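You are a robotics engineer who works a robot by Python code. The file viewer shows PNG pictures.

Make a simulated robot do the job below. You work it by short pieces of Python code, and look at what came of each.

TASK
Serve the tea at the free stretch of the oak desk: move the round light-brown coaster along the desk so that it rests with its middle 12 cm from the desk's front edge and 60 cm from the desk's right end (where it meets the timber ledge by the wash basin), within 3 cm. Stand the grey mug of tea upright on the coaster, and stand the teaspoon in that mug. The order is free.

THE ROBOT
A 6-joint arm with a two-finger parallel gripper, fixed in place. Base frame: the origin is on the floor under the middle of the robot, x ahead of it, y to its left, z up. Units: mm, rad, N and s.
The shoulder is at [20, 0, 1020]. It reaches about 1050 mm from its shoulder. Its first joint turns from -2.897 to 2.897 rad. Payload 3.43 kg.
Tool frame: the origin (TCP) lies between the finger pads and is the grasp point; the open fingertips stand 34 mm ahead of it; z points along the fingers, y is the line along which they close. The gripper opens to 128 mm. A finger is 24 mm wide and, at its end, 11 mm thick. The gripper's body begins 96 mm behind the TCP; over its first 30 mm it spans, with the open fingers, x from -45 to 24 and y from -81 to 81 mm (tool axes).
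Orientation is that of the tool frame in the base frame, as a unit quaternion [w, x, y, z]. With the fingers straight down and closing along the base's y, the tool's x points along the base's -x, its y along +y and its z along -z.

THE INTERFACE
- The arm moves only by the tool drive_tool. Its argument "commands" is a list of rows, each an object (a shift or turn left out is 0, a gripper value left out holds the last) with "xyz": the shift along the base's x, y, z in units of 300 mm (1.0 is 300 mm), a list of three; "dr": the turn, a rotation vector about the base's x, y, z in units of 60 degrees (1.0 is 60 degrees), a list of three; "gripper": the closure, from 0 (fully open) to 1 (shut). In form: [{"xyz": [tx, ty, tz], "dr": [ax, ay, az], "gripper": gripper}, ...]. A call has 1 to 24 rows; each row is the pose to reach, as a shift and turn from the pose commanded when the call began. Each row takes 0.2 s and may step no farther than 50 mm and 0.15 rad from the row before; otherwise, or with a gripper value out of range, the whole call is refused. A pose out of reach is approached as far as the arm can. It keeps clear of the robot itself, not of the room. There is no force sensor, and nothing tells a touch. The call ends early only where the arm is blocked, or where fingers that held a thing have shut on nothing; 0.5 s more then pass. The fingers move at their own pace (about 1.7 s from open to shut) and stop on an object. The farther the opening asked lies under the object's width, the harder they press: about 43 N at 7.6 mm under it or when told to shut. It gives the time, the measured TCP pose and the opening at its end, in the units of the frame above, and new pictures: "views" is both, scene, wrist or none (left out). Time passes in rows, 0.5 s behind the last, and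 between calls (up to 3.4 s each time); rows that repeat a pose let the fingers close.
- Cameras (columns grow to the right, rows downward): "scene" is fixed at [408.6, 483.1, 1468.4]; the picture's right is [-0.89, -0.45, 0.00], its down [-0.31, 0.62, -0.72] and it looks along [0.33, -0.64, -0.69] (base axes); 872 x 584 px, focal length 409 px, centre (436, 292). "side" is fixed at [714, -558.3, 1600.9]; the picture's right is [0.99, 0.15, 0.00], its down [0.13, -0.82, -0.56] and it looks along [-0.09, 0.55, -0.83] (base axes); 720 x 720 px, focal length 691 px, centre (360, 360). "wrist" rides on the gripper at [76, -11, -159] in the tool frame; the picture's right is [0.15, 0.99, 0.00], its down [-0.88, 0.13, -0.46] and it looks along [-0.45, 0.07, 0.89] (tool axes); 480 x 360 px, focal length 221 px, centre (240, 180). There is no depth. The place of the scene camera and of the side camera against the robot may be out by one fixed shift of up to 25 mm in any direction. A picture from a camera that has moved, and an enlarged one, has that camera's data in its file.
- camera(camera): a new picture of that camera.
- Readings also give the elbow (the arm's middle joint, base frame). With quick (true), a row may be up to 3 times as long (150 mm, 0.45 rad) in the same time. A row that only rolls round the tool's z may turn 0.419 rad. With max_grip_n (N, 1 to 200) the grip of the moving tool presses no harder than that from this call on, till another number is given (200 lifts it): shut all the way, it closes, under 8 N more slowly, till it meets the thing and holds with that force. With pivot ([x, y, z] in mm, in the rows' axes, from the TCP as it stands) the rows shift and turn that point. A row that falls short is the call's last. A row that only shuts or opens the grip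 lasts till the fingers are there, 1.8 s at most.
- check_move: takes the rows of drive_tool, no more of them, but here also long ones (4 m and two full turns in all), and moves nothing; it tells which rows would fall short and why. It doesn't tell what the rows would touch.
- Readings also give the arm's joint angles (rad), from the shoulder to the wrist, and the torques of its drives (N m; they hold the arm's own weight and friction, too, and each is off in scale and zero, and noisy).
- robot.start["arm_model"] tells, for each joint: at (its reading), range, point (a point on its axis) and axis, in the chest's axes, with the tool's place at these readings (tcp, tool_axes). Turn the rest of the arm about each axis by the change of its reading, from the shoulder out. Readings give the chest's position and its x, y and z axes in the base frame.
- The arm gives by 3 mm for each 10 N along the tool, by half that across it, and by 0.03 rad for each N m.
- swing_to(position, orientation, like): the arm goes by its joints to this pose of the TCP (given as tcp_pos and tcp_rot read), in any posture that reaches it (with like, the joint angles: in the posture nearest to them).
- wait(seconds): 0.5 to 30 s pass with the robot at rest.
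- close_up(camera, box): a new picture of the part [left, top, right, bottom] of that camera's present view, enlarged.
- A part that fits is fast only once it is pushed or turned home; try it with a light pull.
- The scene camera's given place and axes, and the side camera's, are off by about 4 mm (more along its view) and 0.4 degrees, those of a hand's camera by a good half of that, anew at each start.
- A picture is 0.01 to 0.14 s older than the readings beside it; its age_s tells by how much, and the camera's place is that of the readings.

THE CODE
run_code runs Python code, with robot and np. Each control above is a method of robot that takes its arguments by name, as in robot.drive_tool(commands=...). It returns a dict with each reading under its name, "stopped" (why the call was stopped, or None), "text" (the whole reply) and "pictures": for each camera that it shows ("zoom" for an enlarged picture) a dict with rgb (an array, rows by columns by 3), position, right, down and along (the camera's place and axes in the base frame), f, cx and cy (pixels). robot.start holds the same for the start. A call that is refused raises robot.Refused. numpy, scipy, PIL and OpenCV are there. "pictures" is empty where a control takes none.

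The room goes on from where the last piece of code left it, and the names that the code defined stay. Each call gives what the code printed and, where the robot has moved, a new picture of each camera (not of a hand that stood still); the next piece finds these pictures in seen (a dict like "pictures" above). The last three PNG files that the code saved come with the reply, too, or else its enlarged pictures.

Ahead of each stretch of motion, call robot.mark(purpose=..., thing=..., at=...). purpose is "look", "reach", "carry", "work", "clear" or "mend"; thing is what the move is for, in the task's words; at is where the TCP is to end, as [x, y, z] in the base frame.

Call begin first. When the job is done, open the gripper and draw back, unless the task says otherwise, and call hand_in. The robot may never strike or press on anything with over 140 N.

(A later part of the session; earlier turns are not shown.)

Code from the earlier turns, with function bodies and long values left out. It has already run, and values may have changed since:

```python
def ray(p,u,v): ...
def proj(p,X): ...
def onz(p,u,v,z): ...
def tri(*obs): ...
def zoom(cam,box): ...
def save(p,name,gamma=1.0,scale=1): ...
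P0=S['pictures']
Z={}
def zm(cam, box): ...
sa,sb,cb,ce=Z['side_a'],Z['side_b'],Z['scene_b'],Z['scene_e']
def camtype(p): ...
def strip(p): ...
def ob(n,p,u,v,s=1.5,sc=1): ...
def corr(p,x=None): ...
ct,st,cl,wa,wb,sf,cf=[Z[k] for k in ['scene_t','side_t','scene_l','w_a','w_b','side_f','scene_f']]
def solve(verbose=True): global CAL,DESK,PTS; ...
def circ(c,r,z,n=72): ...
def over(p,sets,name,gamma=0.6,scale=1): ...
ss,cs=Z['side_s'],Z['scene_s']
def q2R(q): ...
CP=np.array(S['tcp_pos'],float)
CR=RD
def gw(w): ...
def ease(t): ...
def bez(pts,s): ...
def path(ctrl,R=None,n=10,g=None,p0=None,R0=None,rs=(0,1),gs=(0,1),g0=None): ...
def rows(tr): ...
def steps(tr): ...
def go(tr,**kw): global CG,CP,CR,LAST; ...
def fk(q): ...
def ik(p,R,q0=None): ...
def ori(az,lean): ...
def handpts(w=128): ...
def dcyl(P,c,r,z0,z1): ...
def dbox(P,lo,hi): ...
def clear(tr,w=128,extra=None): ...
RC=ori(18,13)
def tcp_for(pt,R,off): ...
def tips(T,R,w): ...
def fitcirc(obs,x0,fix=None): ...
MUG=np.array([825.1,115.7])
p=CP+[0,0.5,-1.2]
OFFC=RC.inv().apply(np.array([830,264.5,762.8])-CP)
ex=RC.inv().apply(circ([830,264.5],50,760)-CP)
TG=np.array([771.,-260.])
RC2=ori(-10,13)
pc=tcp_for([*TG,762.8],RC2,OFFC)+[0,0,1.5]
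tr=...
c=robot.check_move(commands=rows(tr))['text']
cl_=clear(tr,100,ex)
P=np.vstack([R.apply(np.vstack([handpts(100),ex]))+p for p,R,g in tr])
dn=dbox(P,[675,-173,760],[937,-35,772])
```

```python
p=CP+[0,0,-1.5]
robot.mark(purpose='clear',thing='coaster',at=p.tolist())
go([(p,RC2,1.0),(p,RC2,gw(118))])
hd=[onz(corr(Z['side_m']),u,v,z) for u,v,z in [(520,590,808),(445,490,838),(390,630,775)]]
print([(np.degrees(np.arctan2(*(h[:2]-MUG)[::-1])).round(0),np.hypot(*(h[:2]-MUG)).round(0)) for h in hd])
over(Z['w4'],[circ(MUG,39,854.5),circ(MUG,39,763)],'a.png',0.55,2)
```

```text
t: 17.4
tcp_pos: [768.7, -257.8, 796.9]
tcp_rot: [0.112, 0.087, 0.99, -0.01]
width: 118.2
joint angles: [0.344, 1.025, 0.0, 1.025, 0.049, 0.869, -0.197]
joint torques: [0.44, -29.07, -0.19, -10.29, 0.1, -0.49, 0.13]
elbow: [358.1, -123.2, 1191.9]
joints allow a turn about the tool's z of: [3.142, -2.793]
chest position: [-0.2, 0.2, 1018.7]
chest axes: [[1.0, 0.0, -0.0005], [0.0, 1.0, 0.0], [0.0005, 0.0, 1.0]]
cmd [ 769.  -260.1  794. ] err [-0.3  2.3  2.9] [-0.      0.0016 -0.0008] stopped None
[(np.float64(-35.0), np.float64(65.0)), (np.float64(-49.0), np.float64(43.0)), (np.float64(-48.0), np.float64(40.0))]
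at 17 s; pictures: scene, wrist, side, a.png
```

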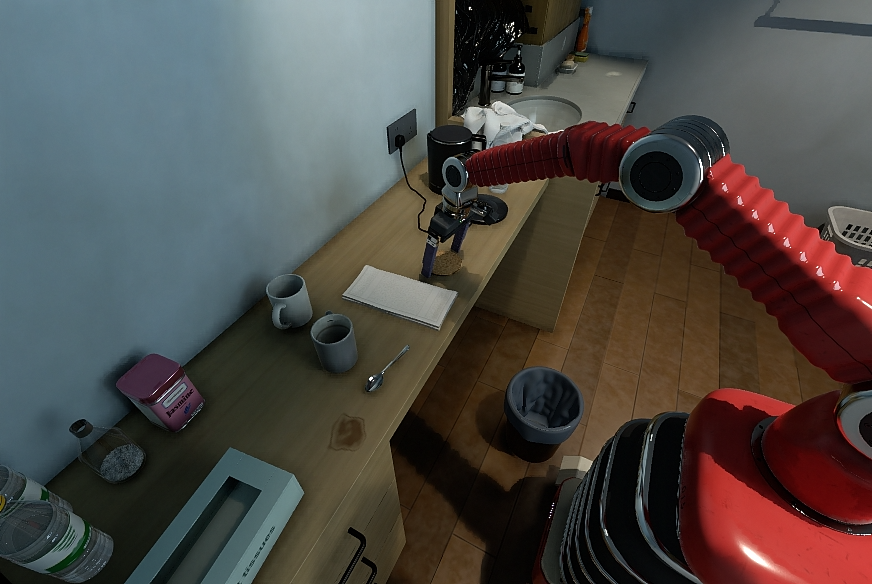

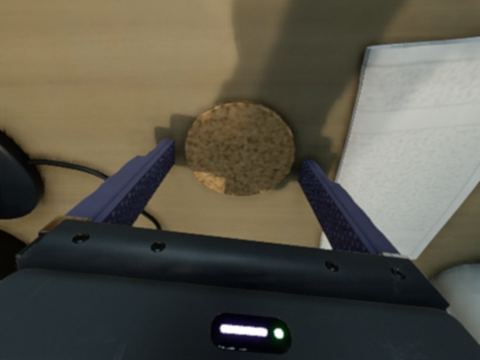

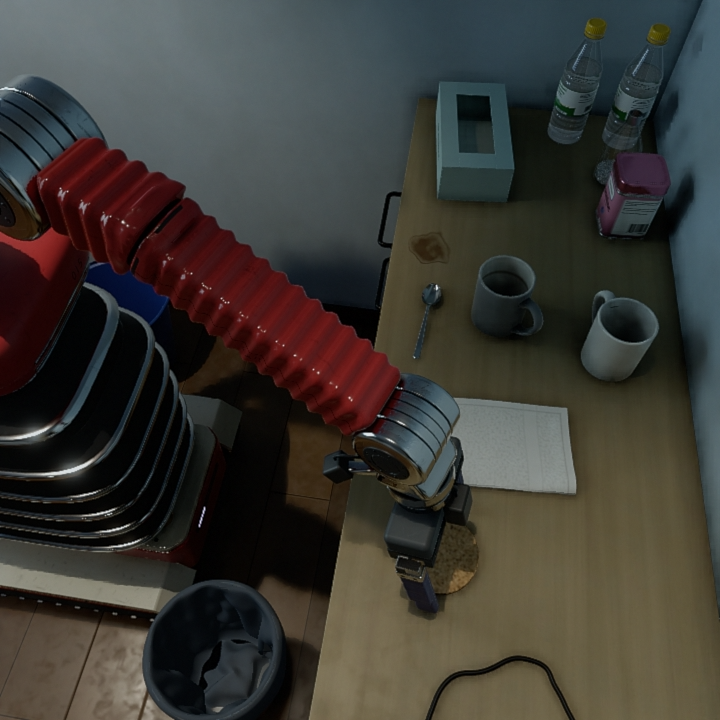

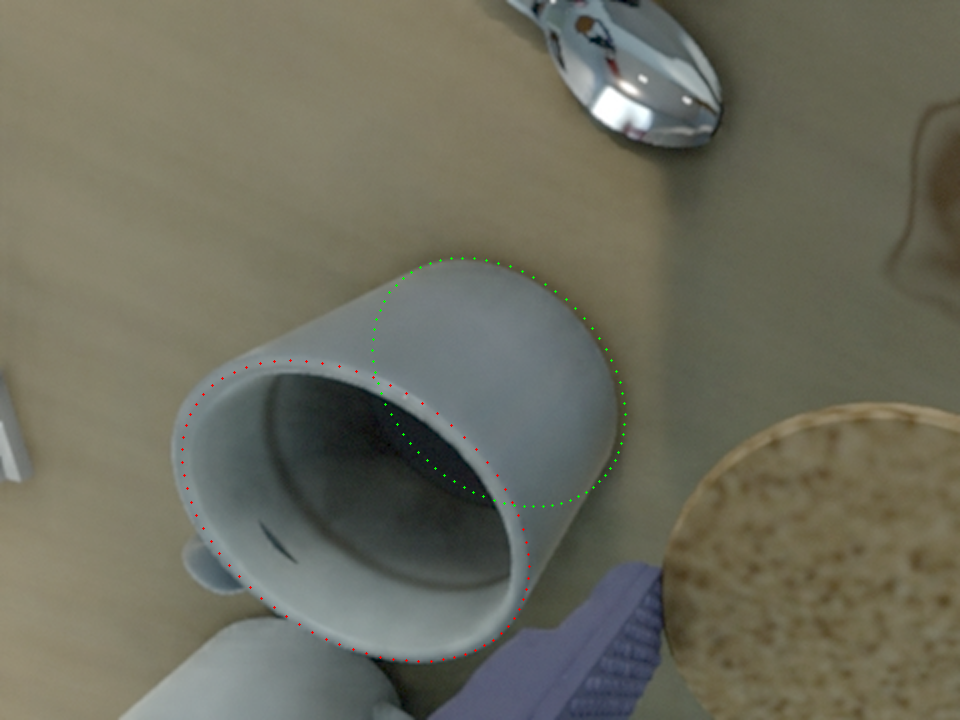

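```python
MUG=np.array([824.5,114.3]);RM=ori(-15,12)
BIAS=np.array([-0.2,1.4,1.5])
pm=np.array([*MUG,820.])-BIAS+np.array([-2,0.5,0])
ph=pm+[-12,2,95]
tr=path([CP+[0,0,130],[770,-120,980],ph+[-15,-15,60],ph],RM,n=20,g=0.0,gs=(.2,1),rs=(.2,.9))
c=robot.check_move(commands=rows(tr+[(pm,RM,0)]))['text'];cl_=clear(tr+[(pm,RM,0)],128);print(steps(tr),cl_,c,ik(pm,RM))
print(np.array([t[0] for t in tr[:6]]).round(1))
if 'every' in c and cl_['mug']>18 and steps(tr)[0]<50:
    robot.mark(purpose='reach',thing='grey mug of tea',at=pm.tolist())
    r=go(tr,views='wrist')
    over(r['pictures']['wrist'],[circ(MUG,39,854.5),circ(MUG,39,763),tips(pm+BIAS,RM,128)],'a.png',0.55,2)
```

```text
(np.float64(35.45372783046403), 0.009470163673250468) {'mug': np.float64(23.7), 'white': np.float64(94.2), 'tissue': np.float64(163.2), 'desk': np.float64(2.0)} every row is in reach (array([-0.1667,  1.0986,  0.    ,  0.8269, -0.101 ,  1.0276,  0.4727]), np.float64(2.2677204960146568e-13))
[[ 769.  -260.1  797.4]
 [ 769.  -259.6  807.3]
 [ 769.  -257.4  822.6]
 [ 769.1 -251.7  842.3]
 [ 769.5 -240.7  864.5]
 [ 770.1 -223.2  886.7]]
t: 21.8
tcp_pos: [808.6, 116.4, 914.3]
tcp_rot: [0.104, 0.129, 0.986, -0.016]
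width: 128.0
joint angles: [-0.176, 0.962, 0.0, 0.841, -0.101, 1.152, 0.468]
joint torques: [0.6, -28.14, 0.67, -10.77, -0.07, -0.36, -0.02]
elbow: [366.1, 60.0, 1213.6]
joints allow a turn about the tool's z of: [2.443, -3.491]
chest position: [-0.2, 0.2, 1018.7]
chest axes: [[1.0, 0.0, -0.0005], [0.0, 1.0, 0.0], [0.0005, 0.0, 1.0]]
cmd [810.7 115.4 913.5] err [-2.1  1.   0.8] [-0.0049 -0.0001  0.0011] stopped None
at 22 s; pictures: scene, wrist, side, a.png
```

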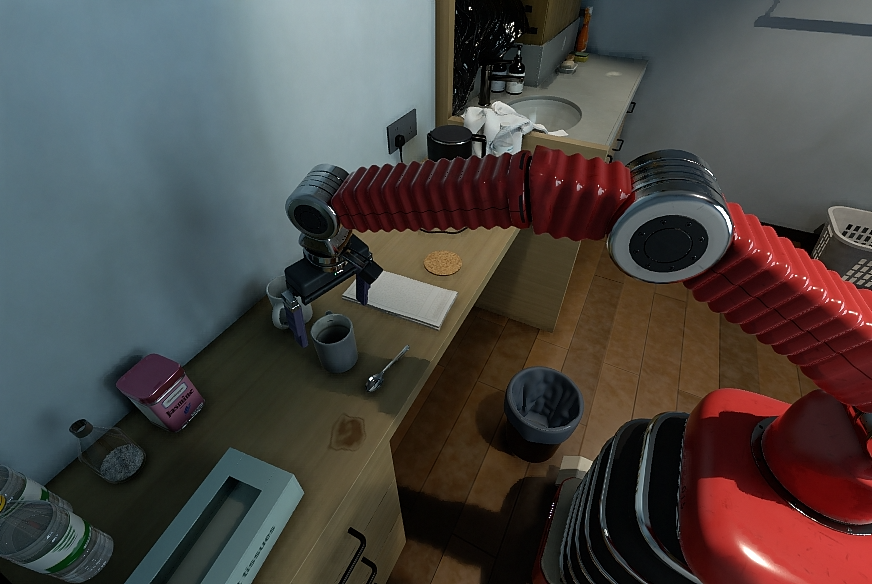

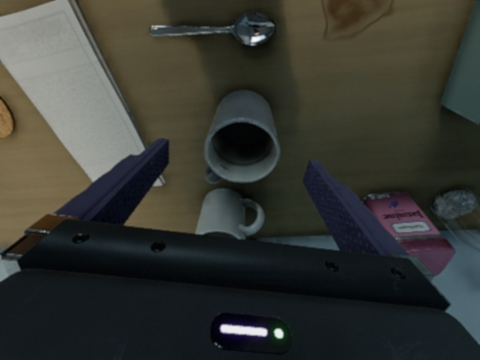

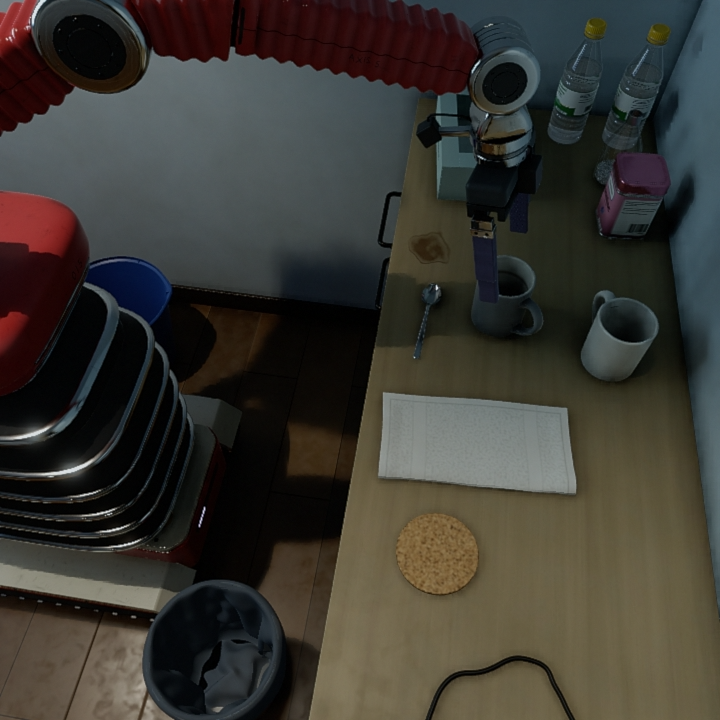

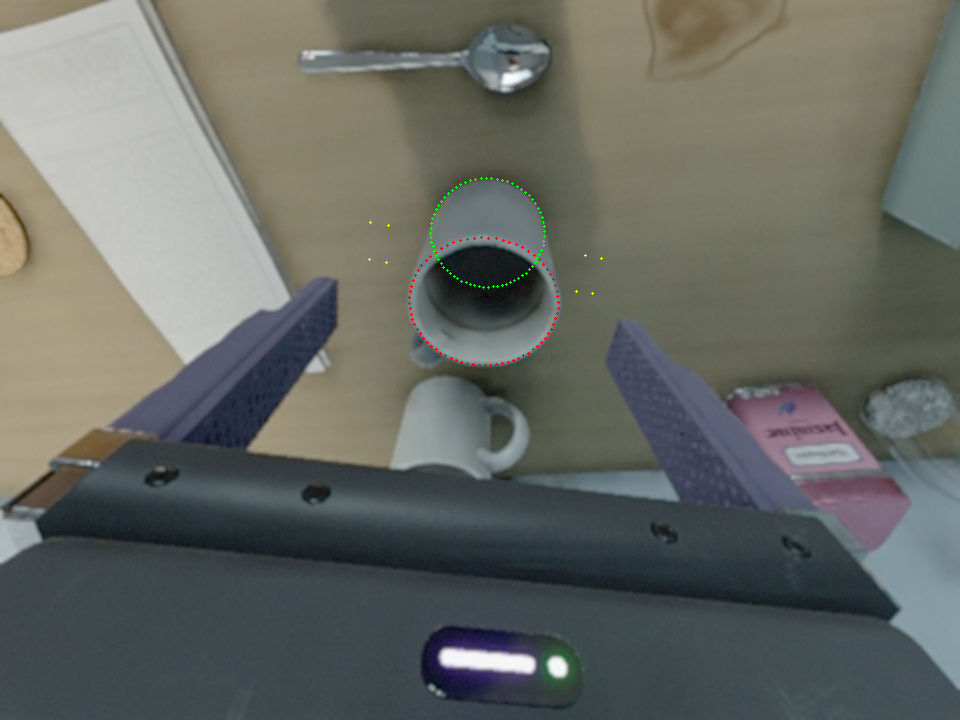

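```python
Z['w6']=zoom('wrist',[140,0,300,120]);Z['w6m']=zoom('wrist',[170,80,320,192]);Z['s6']=zoom('side',[320,470,500,650]);Z['c6']=zoom('scene',[400,230,500,297])
pm=pm+[1.5,0,0]
tr=path([pm],n=8,g=gw(100),gs=(.6,1))+[(pm,RM,1.0)]
go(tr,max_grip_n=40)
over(Z['s6'],[circ(TG,50,765)],'a.png',0.8);save(Z['w6'],'b.png',0.6,2);save(Z['w6m'],'c.png',0.5,2)
```

```text
t: 25.2
tcp_pos: [824.5, 113.8, 821.2]
tcp_rot: [0.101, 0.128, 0.986, -0.014]
width: 78.2
joint angles: [-0.168, 1.098, 0.0, 0.813, -0.101, 1.045, 0.471]
joint torques: [0.06, -29.31, 0.13, -10.26, -0.09, -0.18, 0.01]
elbow: [385.7, 62.4, 1165.3]
joints allow a turn about the tool's z of: [2.443, -3.491]
chest position: [-0.2, 0.2, 1018.7]
chest axes: [[1.0, 0.0, -0.0005], [0.0, 1.0, 0.0], [0.0005, 0.0, 1.0]]
cmd [824.2 113.4 818.5] err [0.3 0.4 2.7] [-0.0004  0.0053  0.0034] stopped None
at 25 s; pictures: scene, wrist, side, a.png, b.png, c.png
```

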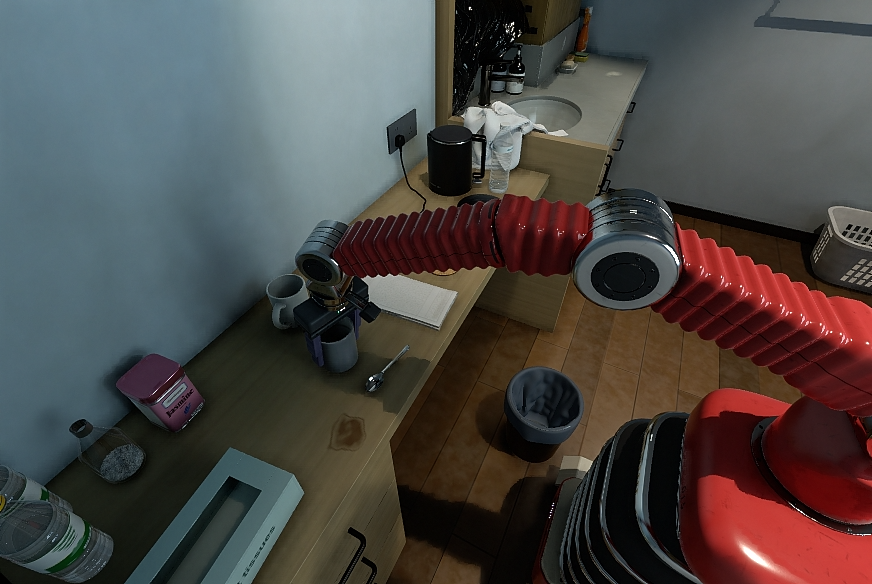

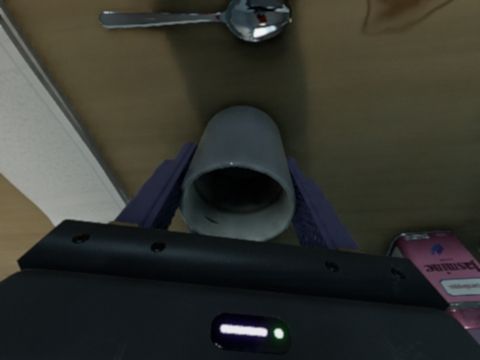

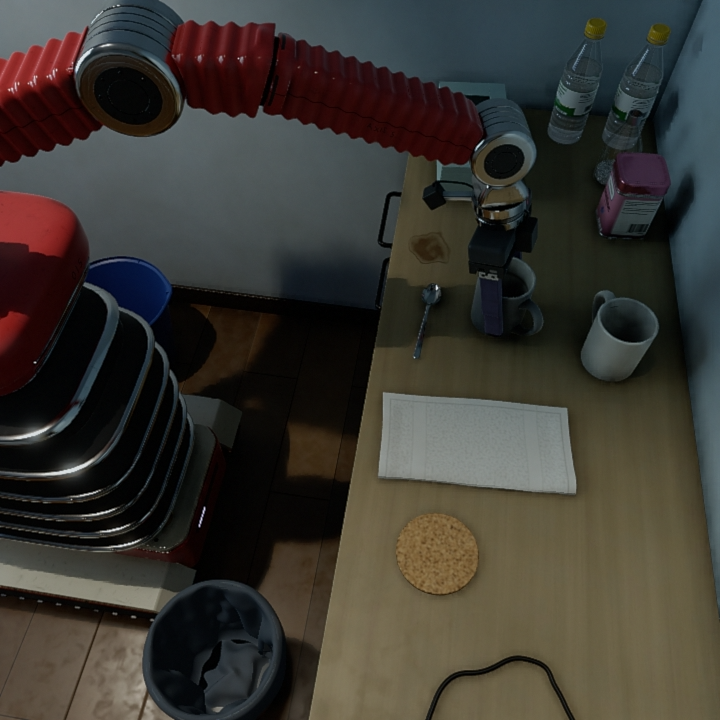

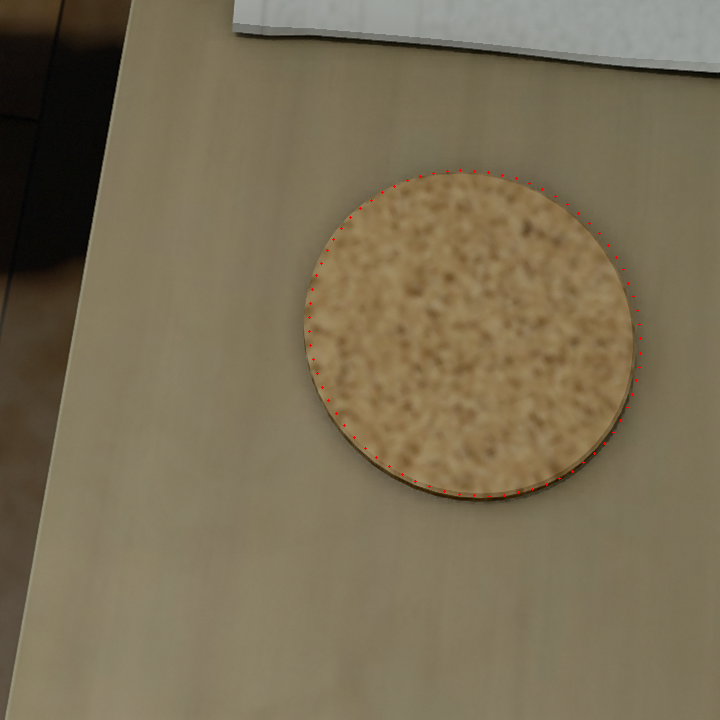

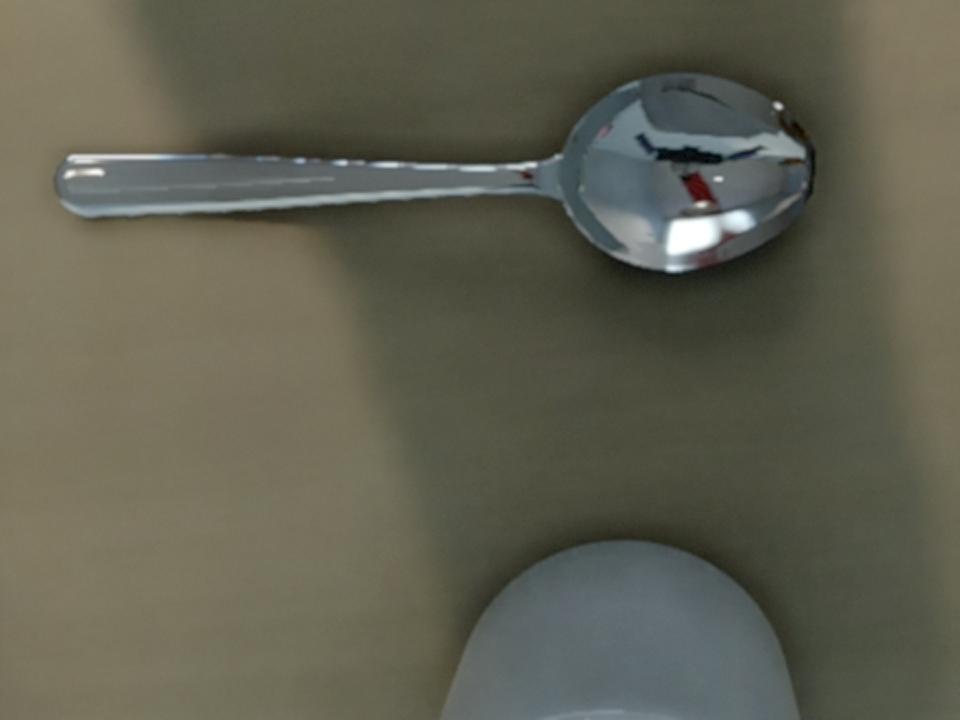

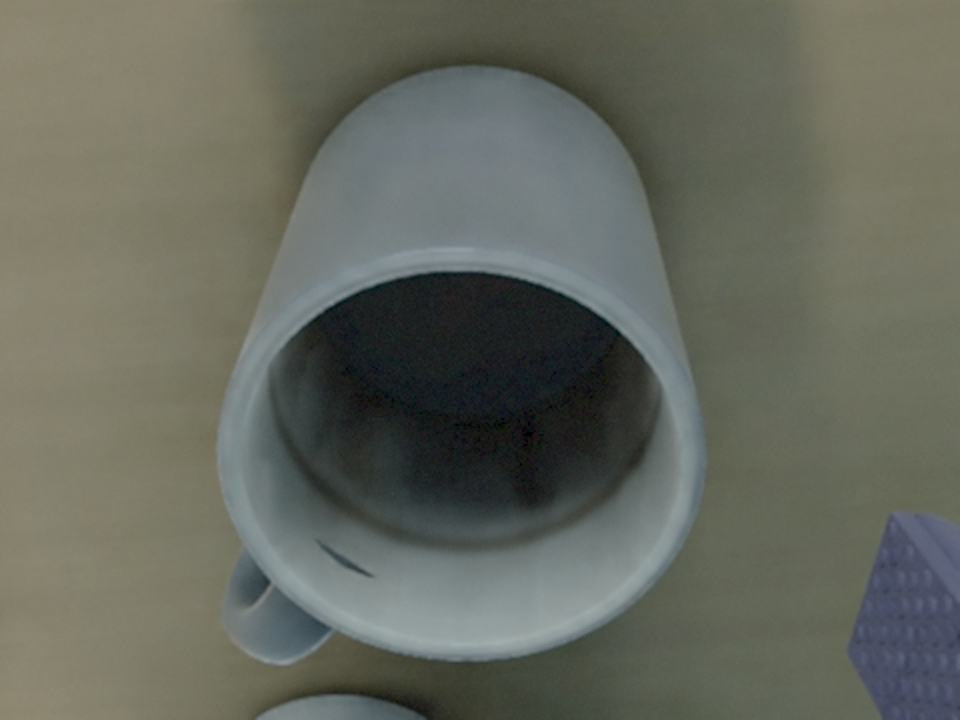

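```python
Z['w7']=zoom('wrist',[80,0,320,180]);Wg=robot.camera(camera='wrist')['pictures']['wrist']
PMG=CP.copy();TMG=np.array(LAST['tcp_pos']);CT=np.array([769.7,-259.5])
RM2=ori(-30,12)
pp=np.array([CT[0],CT[1]-1.2,PMG[2]+5])
tr=path([CP+[0,0,75],CP+[-10,-60,70],pp+[5,50,55],pp+[0,0,60],pp+[0,0,12]],RM2,n=24,rs=(.15,.9))
ex=RM.inv().apply(circ(MUG,40,760.5)-CP)
P=np.vstack([R.apply(ex)+p for p,R,g in tr]);dn=dbox(P,[675,-173,760],[937,-35,772])
c=robot.check_move(commands=rows(tr))['text'];print(steps(tr),dn,c)
if 'every' in c and dn>15:
    robot.mark(purpose='carry',thing='grey mug of tea',at=pp.tolist())
    r=go(tr,views='wrist')
    Z['w8']=zoom('wrist',[140,70,340,250]);Z['c8']=zoom('scene',[385,205,505,285])
    over(Z['w8'],[circ(CT,50,765.5)],'a.png',0.6,2);over(Z['c8'],[circ(CT,50,765.5),circ(CT,39,765.5+12+3),circ(CT,39,859.5+12)],'b.png',0.6)
```

```text
(np.float64(26.764727302960612), 0.021791477162760416) 41.043442643910424 every row is in reach
t: 30.5
tcp_pos: [770.8, -261.0, 837.6]
tcp_rot: [0.1, 0.256, 0.961, -0.026]
width: 78.2
joint angles: [0.321, 0.995, 0.0, 0.976, -0.047, 0.965, 0.22]
joint torques: [0.55, -32.35, 0.69, -12.51, 0.0, -0.6, -0.06]
elbow: [356.3, -110.1, 1203.2]
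joints allow a turn about the tool's z of: [2.793, -3.142]
chest position: [-0.1, 0.1, 1018.7]
chest axes: [[1.0, 0.0, -0.0006], [0.0, 1.0, 0.0], [0.0006, 0.0, 1.0]]
cmd [ 769.7 -260.7  835.5] err [ 1.1 -0.3  2.1] [0.0023 0.0015 0.003 ] stopped None
at 31 s; pictures: scene, wrist, side, a.png, b.png
```

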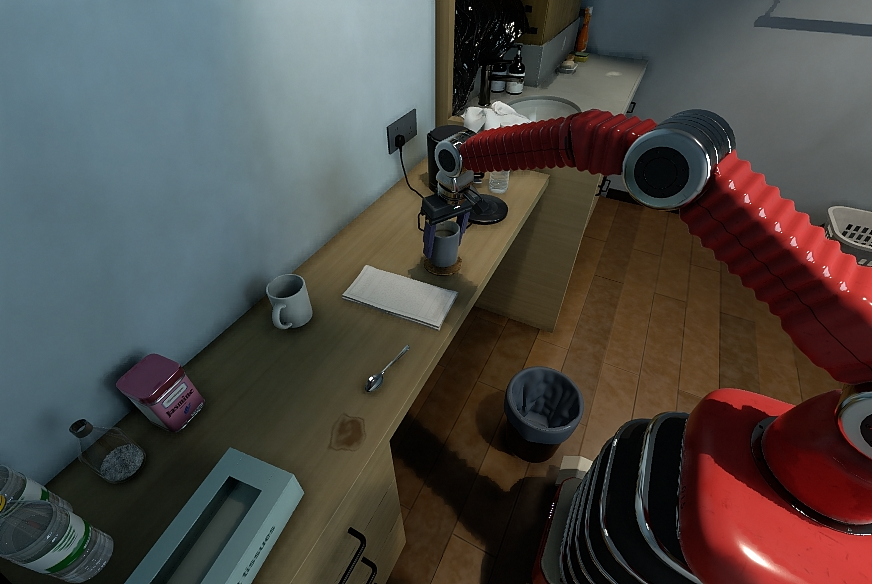

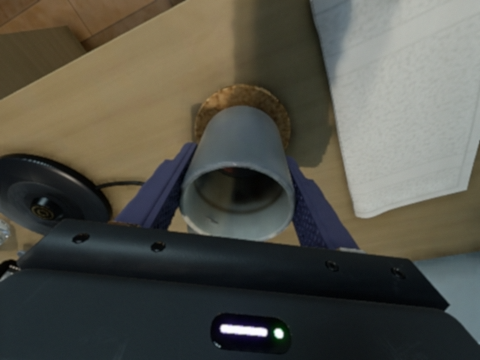

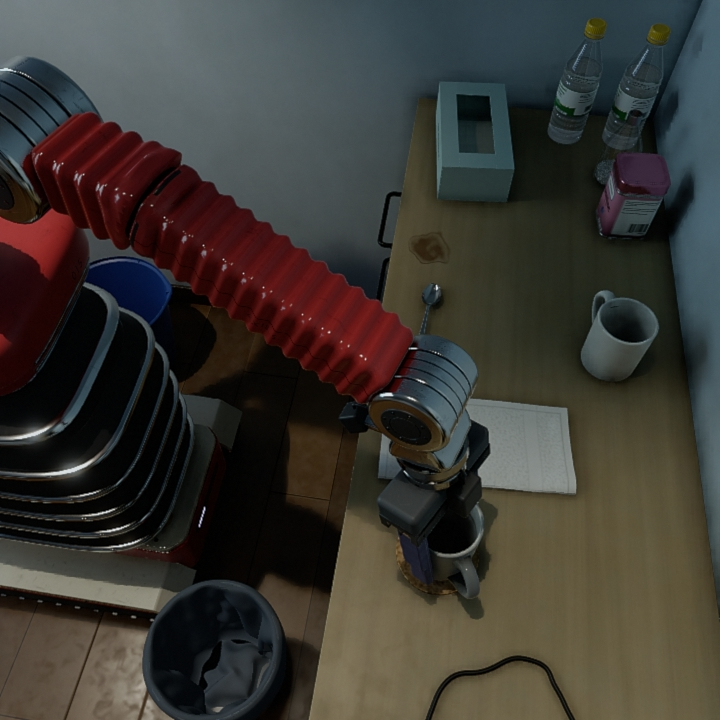

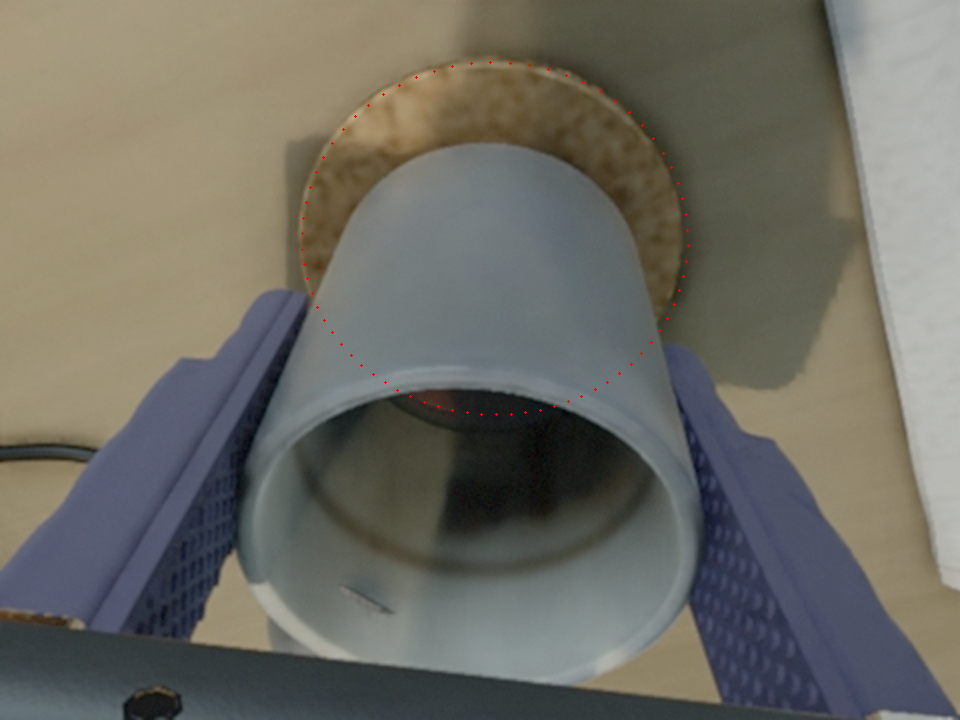

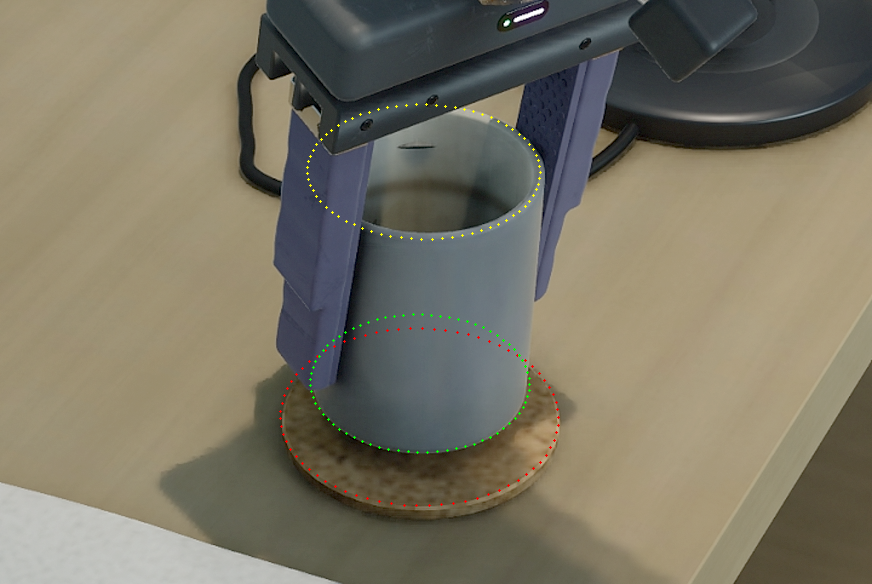

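```python
go(path([pp+[-0.5,0,-0.8]],n=5))
w6=Z['w6']
SP={}
for n,o in dict(end=[(ss,272,650),(cs,603,94),(w6,55/2,185/2)],neck=[(ss,362,251),(cs,361,349),(w6,556/2,178/2)],tip=[(ss,404,85),(cs,226,509),(w6,815/2,166/2)]).items():
    SP[n],e=tri(*[(corr(p),u,v) for p,u,v in o]);print(n,SP[n],e)
d=SP['tip']-SP['end'];AZ=np.degrees(np.arctan2(d[1],d[0]));print(AZ,np.linalg.norm(d))
q=LAST['joint angles']
for az0,sg in [(AZ,1),(AZ-180,-1)]:
  for l0 in (6,20):
    q0,e=ik(np.array([715,32,795.]),ori(az0,sg*l0),q);print('pick',az0,l0,q0.round(2),round(e,1))
    for daz in (0,30,60,76):
        q1=q0
        for s in np.linspace(0,1,8): q1,e=ik(np.array([715,32,795.])*(1-s)+s*np.array([770,-260,900.]),ori(az0+daz*s,sg*(l0-s*68)),q1)
        print('   put',daz,q1.round(2),round(e,1))
```

```text
t: 31.7
tcp_pos: [769.0, -259.9, 825.9]
tcp_rot: [0.101, 0.256, 0.961, -0.027]
width: 78.2
joint angles: [0.321, 1.004, 0.0, 0.986, -0.051, 0.944, 0.223]
joint torques: [2.21, -28.29, 0.41, -10.2, -0.45, -0.03, 0.09]
elbow: [358.0, -112.7, 1199.4]
joints allow a turn about the tool's z of: [2.793, -3.142]
chest position: [-0.2, 0.2, 1018.7]
chest axes: [[1.0, 0.0, -0.0005], [0.0, 1.0, 0.0], [0.0005, 0.0, 1.0]]
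cmd [ 769.2 -260.7  822.7] err [-0.2  0.8  3.2] [-0.0002  0.0001  0.0029] stopped None
end [713.3818  20.3276 761.2494] [0.3, 0.3, 0.5]
neck [721.4204 113.492  770.6961] [0.2, 0.1, 0.2]
tip [725.5362 159.6923 768.8989] [0.3, 0.8, 0.9]
85.01571753909782 140.10273455033357
pick 85.01571753909782 6 [-0.01  0.9   0.    1.26  0.13  0.97 -1.55] 0.0
   put 0 [ 0.05  1.19  0.    0.77 -1.1   1.42 -1.21] 0.0
   put 30 [ 0.09  0.86  0.    1.42 -1.48  0.87 -1.03] 0.0
   put 60 [ 0.23  0.71  0.    1.71 -2.33  0.47 -0.57] 0.0
   put 76 [ 0.29  0.69  0.    1.74 -2.86  0.36 -0.24] 21.7
pick 85.01571753909782 20 [ 0.08  0.92  0.    1.28  0.42  0.99 -1.8 ] 0.0
   put 0 [ 0.1   1.12  0.    0.77 -0.87  1.35 -1.34] 0.0
   put 30 [ 0.13  0.83  0.    1.33 -1.08  0.79 -1.41] 0.0
   put 60 [ 0.25  0.7   0.    1.58 -1.37  0.27 -1.53] 0.0
   put 76 [ 0.33  0.68  0.    1.62 -0.14  0.01 -3.  ] 0.6
pick -94.98428246090218 6 [-0.01  0.9   0.    1.26  0.13  0.97  1.6 ] 0.0
   put 0 [ 0.05  1.18  0.    0.78 -1.1   1.42  1.93] 0.0
   put 30 [ 0.09  0.86  0.    1.42 -1.48  0.87  2.11] 0.0
   put 60 [ 0.23  0.71  0.    1.71 -2.33  0.47  2.57] 0.0
   put 76 [ 0.29  0.69  0.    1.74 -2.86  0.36  2.9 ] 21.7
pick -94.98428246090218 20 [0.08 0.91 0.   1.28 0.42 0.99 1.34] 0.0
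   put 0 [ 0.1   1.12  0.    0.77 -0.87  1.35  1.81] 0.0
   put 30 [ 0.13  0.83  0.    1.33 -1.08  0.79  1.73] 0.0
   put 60 [ 0.25  0.7   0.    1.58 -1.37  0.27  1.61] 0.0
   put 76 [ 0.33  0.68  0.    1.62  0.36  0.01 -0.37] 0.0
at 32 s; pictures: scene, wrist, side
```

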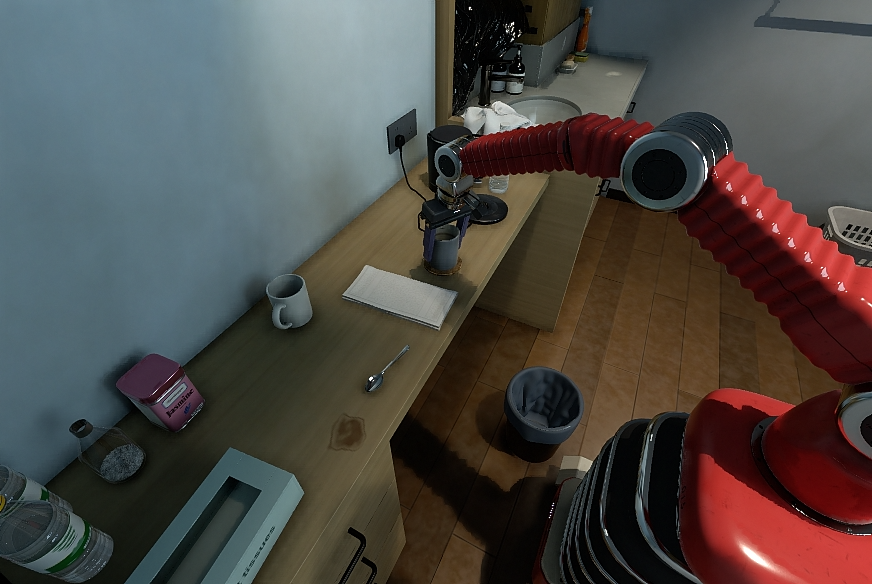

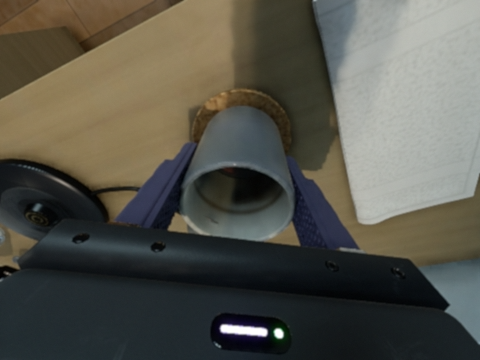

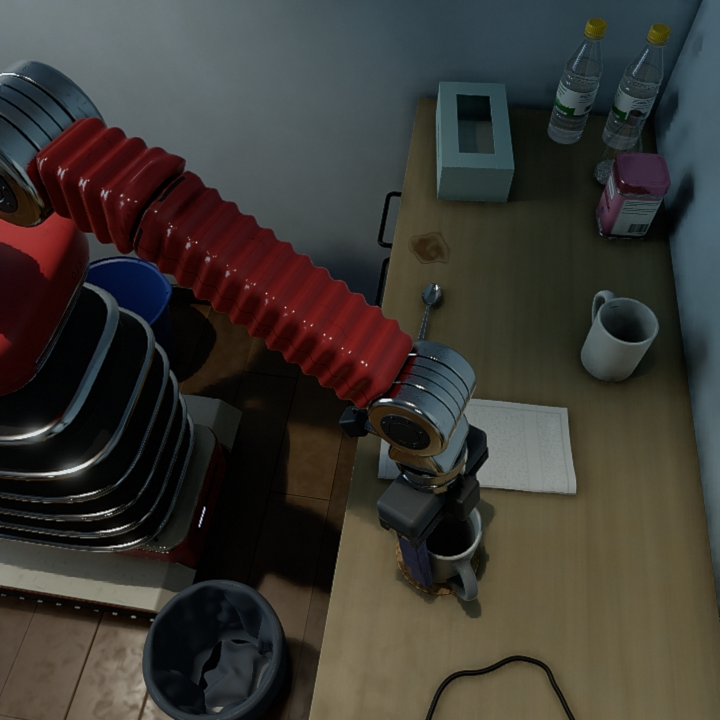

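```python
MUG=np.array([769.3,-259.5])
RS=ori(AZ-180,0);du=np.array([np.cos(np.radians(AZ)),np.sin(np.radians(AZ)),0])
ps=SP['end']+17*du;ps[2]=760.8+34;ps=ps-[0,1,1.6];print(ps)
up=CP+[-8,5,100]
t0=[(CP.copy(),CR,gw(116))]+path([up],n=7,g0=gw(116))
full=path([CP+[-4,2,110],CP+[-15,10,190],ps+[10,-110,210],ps+[0,0,130],ps+[0,0,28]],RS,n=23,rs=(.28,.92),g0=gw(116),g=gw(34),gs=(.42,1))
tr=[(CP.copy(),CR,gw(116))]+full
c=robot.check_move(commands=rows(tr))['text'];print(steps(tr),c,clear(tr,116),clear(tr[10:],34))
print(np.array([t[0] for t in tr]).round(0).T)
if 'every' in c and clear(tr,116)['mug']>10 and steps(tr)[1]<.15:
    robot.mark(purpose='clear',thing='grey mug of tea',at=CP.tolist())
    go(tr[:1])
    robot.mark(purpose='reach',thing='teaspoon',at=ps.tolist())
    go(full)
```

```text
[714.8588  36.2633 793.2   ]
(np.float64(31.276734245669594), 0.11694236304105823) every row is in reach {'mug': np.float64(17.9), 'white': np.float64(129.7), 'tissue': np.float64(257.8), 'desk': np.float64(27.3)} {'mug': np.float64(85.2), 'white': np.float64(135.1), 'tissue': np.float64(257.8), 'desk': np.float64(27.6)}
[[ 769.  769.  769.  768.  767.  766.  764.  760.  756.  751.  745.  739.  734.  730.  726.  722.  720.  718.  716.  715.  715.  715.  715.  715.]
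 [-261. -261. -260. -260. -259. -257. -252. -241. -224. -200. -171. -141. -110.  -81.  -53.  -28.   -7.   10.   22.   30.   34.   36.   36.   36.]
 [ 823.  825.  833.  845.  861.  881.  903.  926.  947.  962.  970.  971.  967.  959.  947.  932.  915.  896.  877.  859.  843.  831.  824.  821.]]
t: 32.6
tcp_pos: [768.6, -258.9, 824.3]
tcp_rot: [0.101, 0.258, 0.96, -0.027]
width: 116.1
joint angles: [0.321, 1.004, 0.0, 0.99, -0.052, 0.941, 0.234]
joint torques: [0.4, -30.0, -0.49, -10.15, -0.02, -0.29, 0.01]
elbow: [360.1, -113.4, 1197.1]
joints allow a turn about the tool's z of: [2.793, -3.142]
chest position: [-0.2, 0.2, 1018.7]
chest axes: [[1.0, 0.0, -0.0005], [0.0, 1.0, 0.0], [0.0005, 0.0, 1.0]]
cmd [ 769.2 -260.7  822.7] err [-0.6  1.8  1.6] [ 0.0002 -0.0003 -0.0015] stopped None
t: 37.5
tcp_pos: [714.8, 37.1, 823.9]
tcp_rot: [0.0, 0.738, 0.674, 0.001]
width: 33.7
joint angles: [-0.054, 0.867, 0.0, 1.241, 0.0, 1.033, 1.716]
joint torques: [0.1, -27.58, -0.35, -10.99, 0.17, -0.11, 0.04]
elbow: [347.8, 19.0, 1247.8]
joints allow a turn about the tool's z of: [1.222, -4.712]
chest position: [-0.1, 0.2, 1018.7]
chest axes: [[1.0, 0.0, -0.0006], [0.0, 1.0, 0.0], [0.0006, 0.0, 1.0]]
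cmd [714.9  36.3 821.2] err [-0.1  0.8  2.7] [ 0.0014 -0.0015 -0.0036] stopped None
at 38 s; pictures: scene, wrist, side
```

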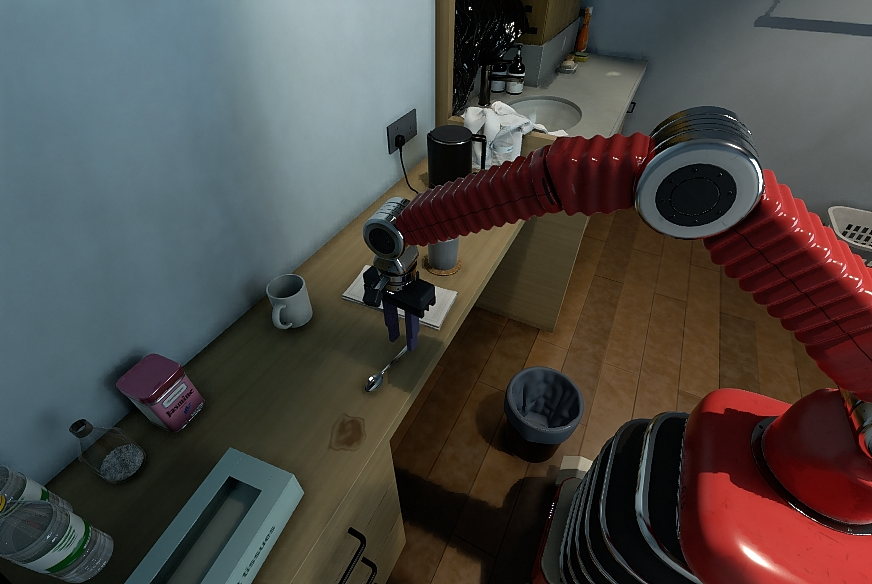

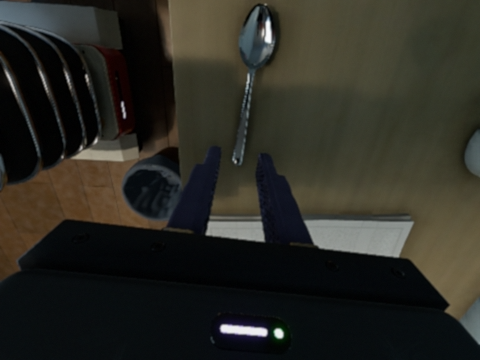

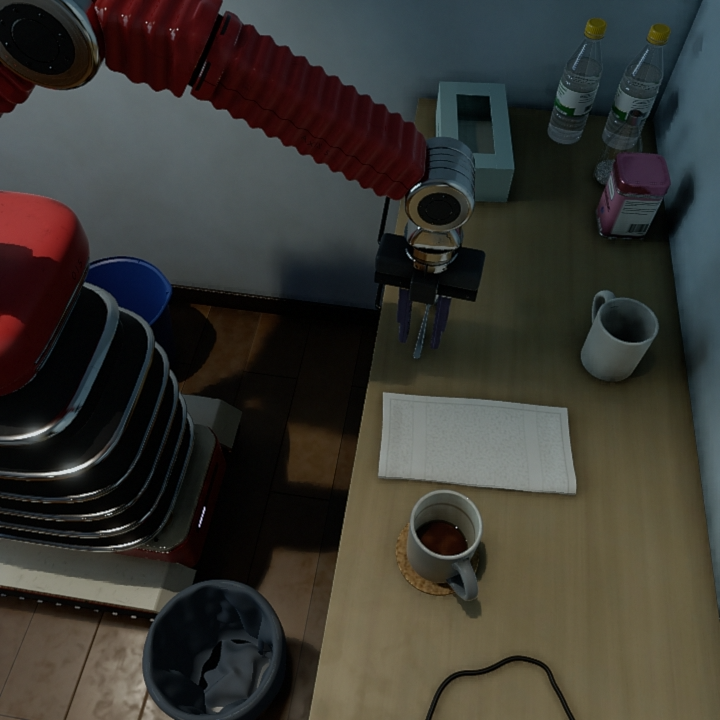

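```python
Z['w9']=zoom('wrist',[110,0,390,210]);Z['s9']=zoom('side',[380,480,510,610])
T9=np.array(LAST['tcp_pos']);R9=q2R(LAST['tcp_rot'])
over(Z['w9'],[np.array(list(SP.values())),tips(T9-[0,0,29],R9,33.7)],'a.png',0.6,2)
over(Z['s9'],[circ(CT,50,765.5),circ(MUG,39,859.5),circ(MUG,35,800)],'b.png',0.7)
```

```text
at 38 s; pictures: a.png, b.png
```

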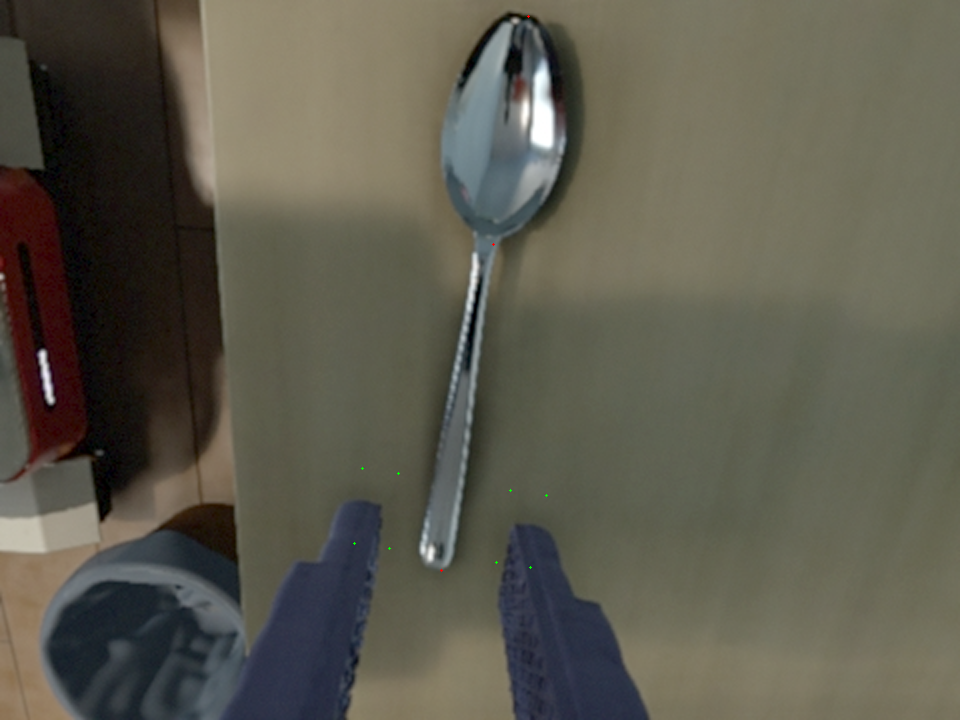

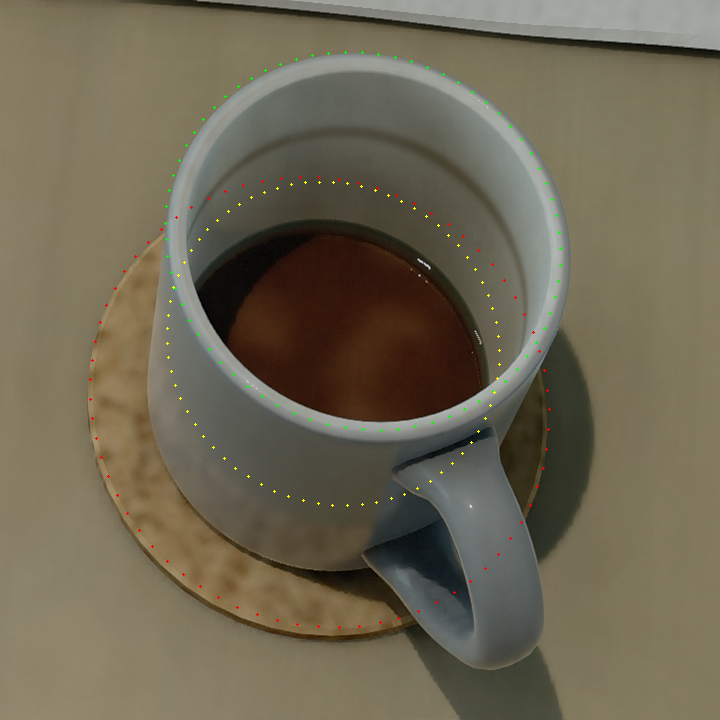

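```python
print(fitcirc([(Z['s9'],[(360,53),(167,235),(570,265),(385,442),(222,107),(520,133),(228,380)],1)],[770,-260,859.5,39.5],{2:859.5}))
print('tea now',fitcirc([(Z['s9'],[(320,221),(200,285),(440,265),(486,360)],1)],[770,-261,780,35],{0:770,1:-261,3:35}))
print('tea before',fitcirc([(Z['w6m'],[(470,417),(350,365),(590,375)],2)],[824.5,114.3,780,35],{0:824.5,1:114.3,3:35}))
ps2=ps+[-1.2,0.3,-0.8]
go(path([ps2],n=6,g=gw(24))+[(ps2,RS,1.0)],max_grip_n=25)
Z['w10']=zoom('wrist',[170,110,310,215]);Z['c10']=zoom('scene',[345,320,455,400])
save(Z['w10'],'a.png',0.55,2);save(Z['c10'],'b.png',0.55)
```

```text
(array([ 770.4, -260.8,  859.5,   39.9]), np.float64(0.5))
tea now (array([ 770. , -261. ,  781.8,   35. ]), np.float64(1.7))
tea before (array([824.5, 114.3, 774. ,  35. ]), np.float64(0.5))
t: 40.2
tcp_pos: [713.8, 38.0, 795.4]
tcp_rot: [-0.001, 0.738, 0.674, 0.001]
width: 8.3
joint angles: [-0.054, 0.901, 0.0, 1.253, 0.0, 0.988, 1.716]
joint torques: [0.37, -26.13, -0.08, -9.68, 0.16, -0.05, 0.02]
elbow: [357.6, 18.8, 1235.0]
joints allow a turn about the tool's z of: [1.222, -4.712]
chest position: [-0.2, 0.2, 1018.7]
chest axes: [[1.0, 0.0, -0.0005], [0.0, 1.0, 0.0], [0.0005, 0.0, 1.0]]
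cmd [713.7  36.6 792.4] err [0.1 1.4 3. ] [ 0.0028 -0.0001 -0.0036] stopped None
at 40 s; pictures: scene, wrist, side, a.png, b.png
```

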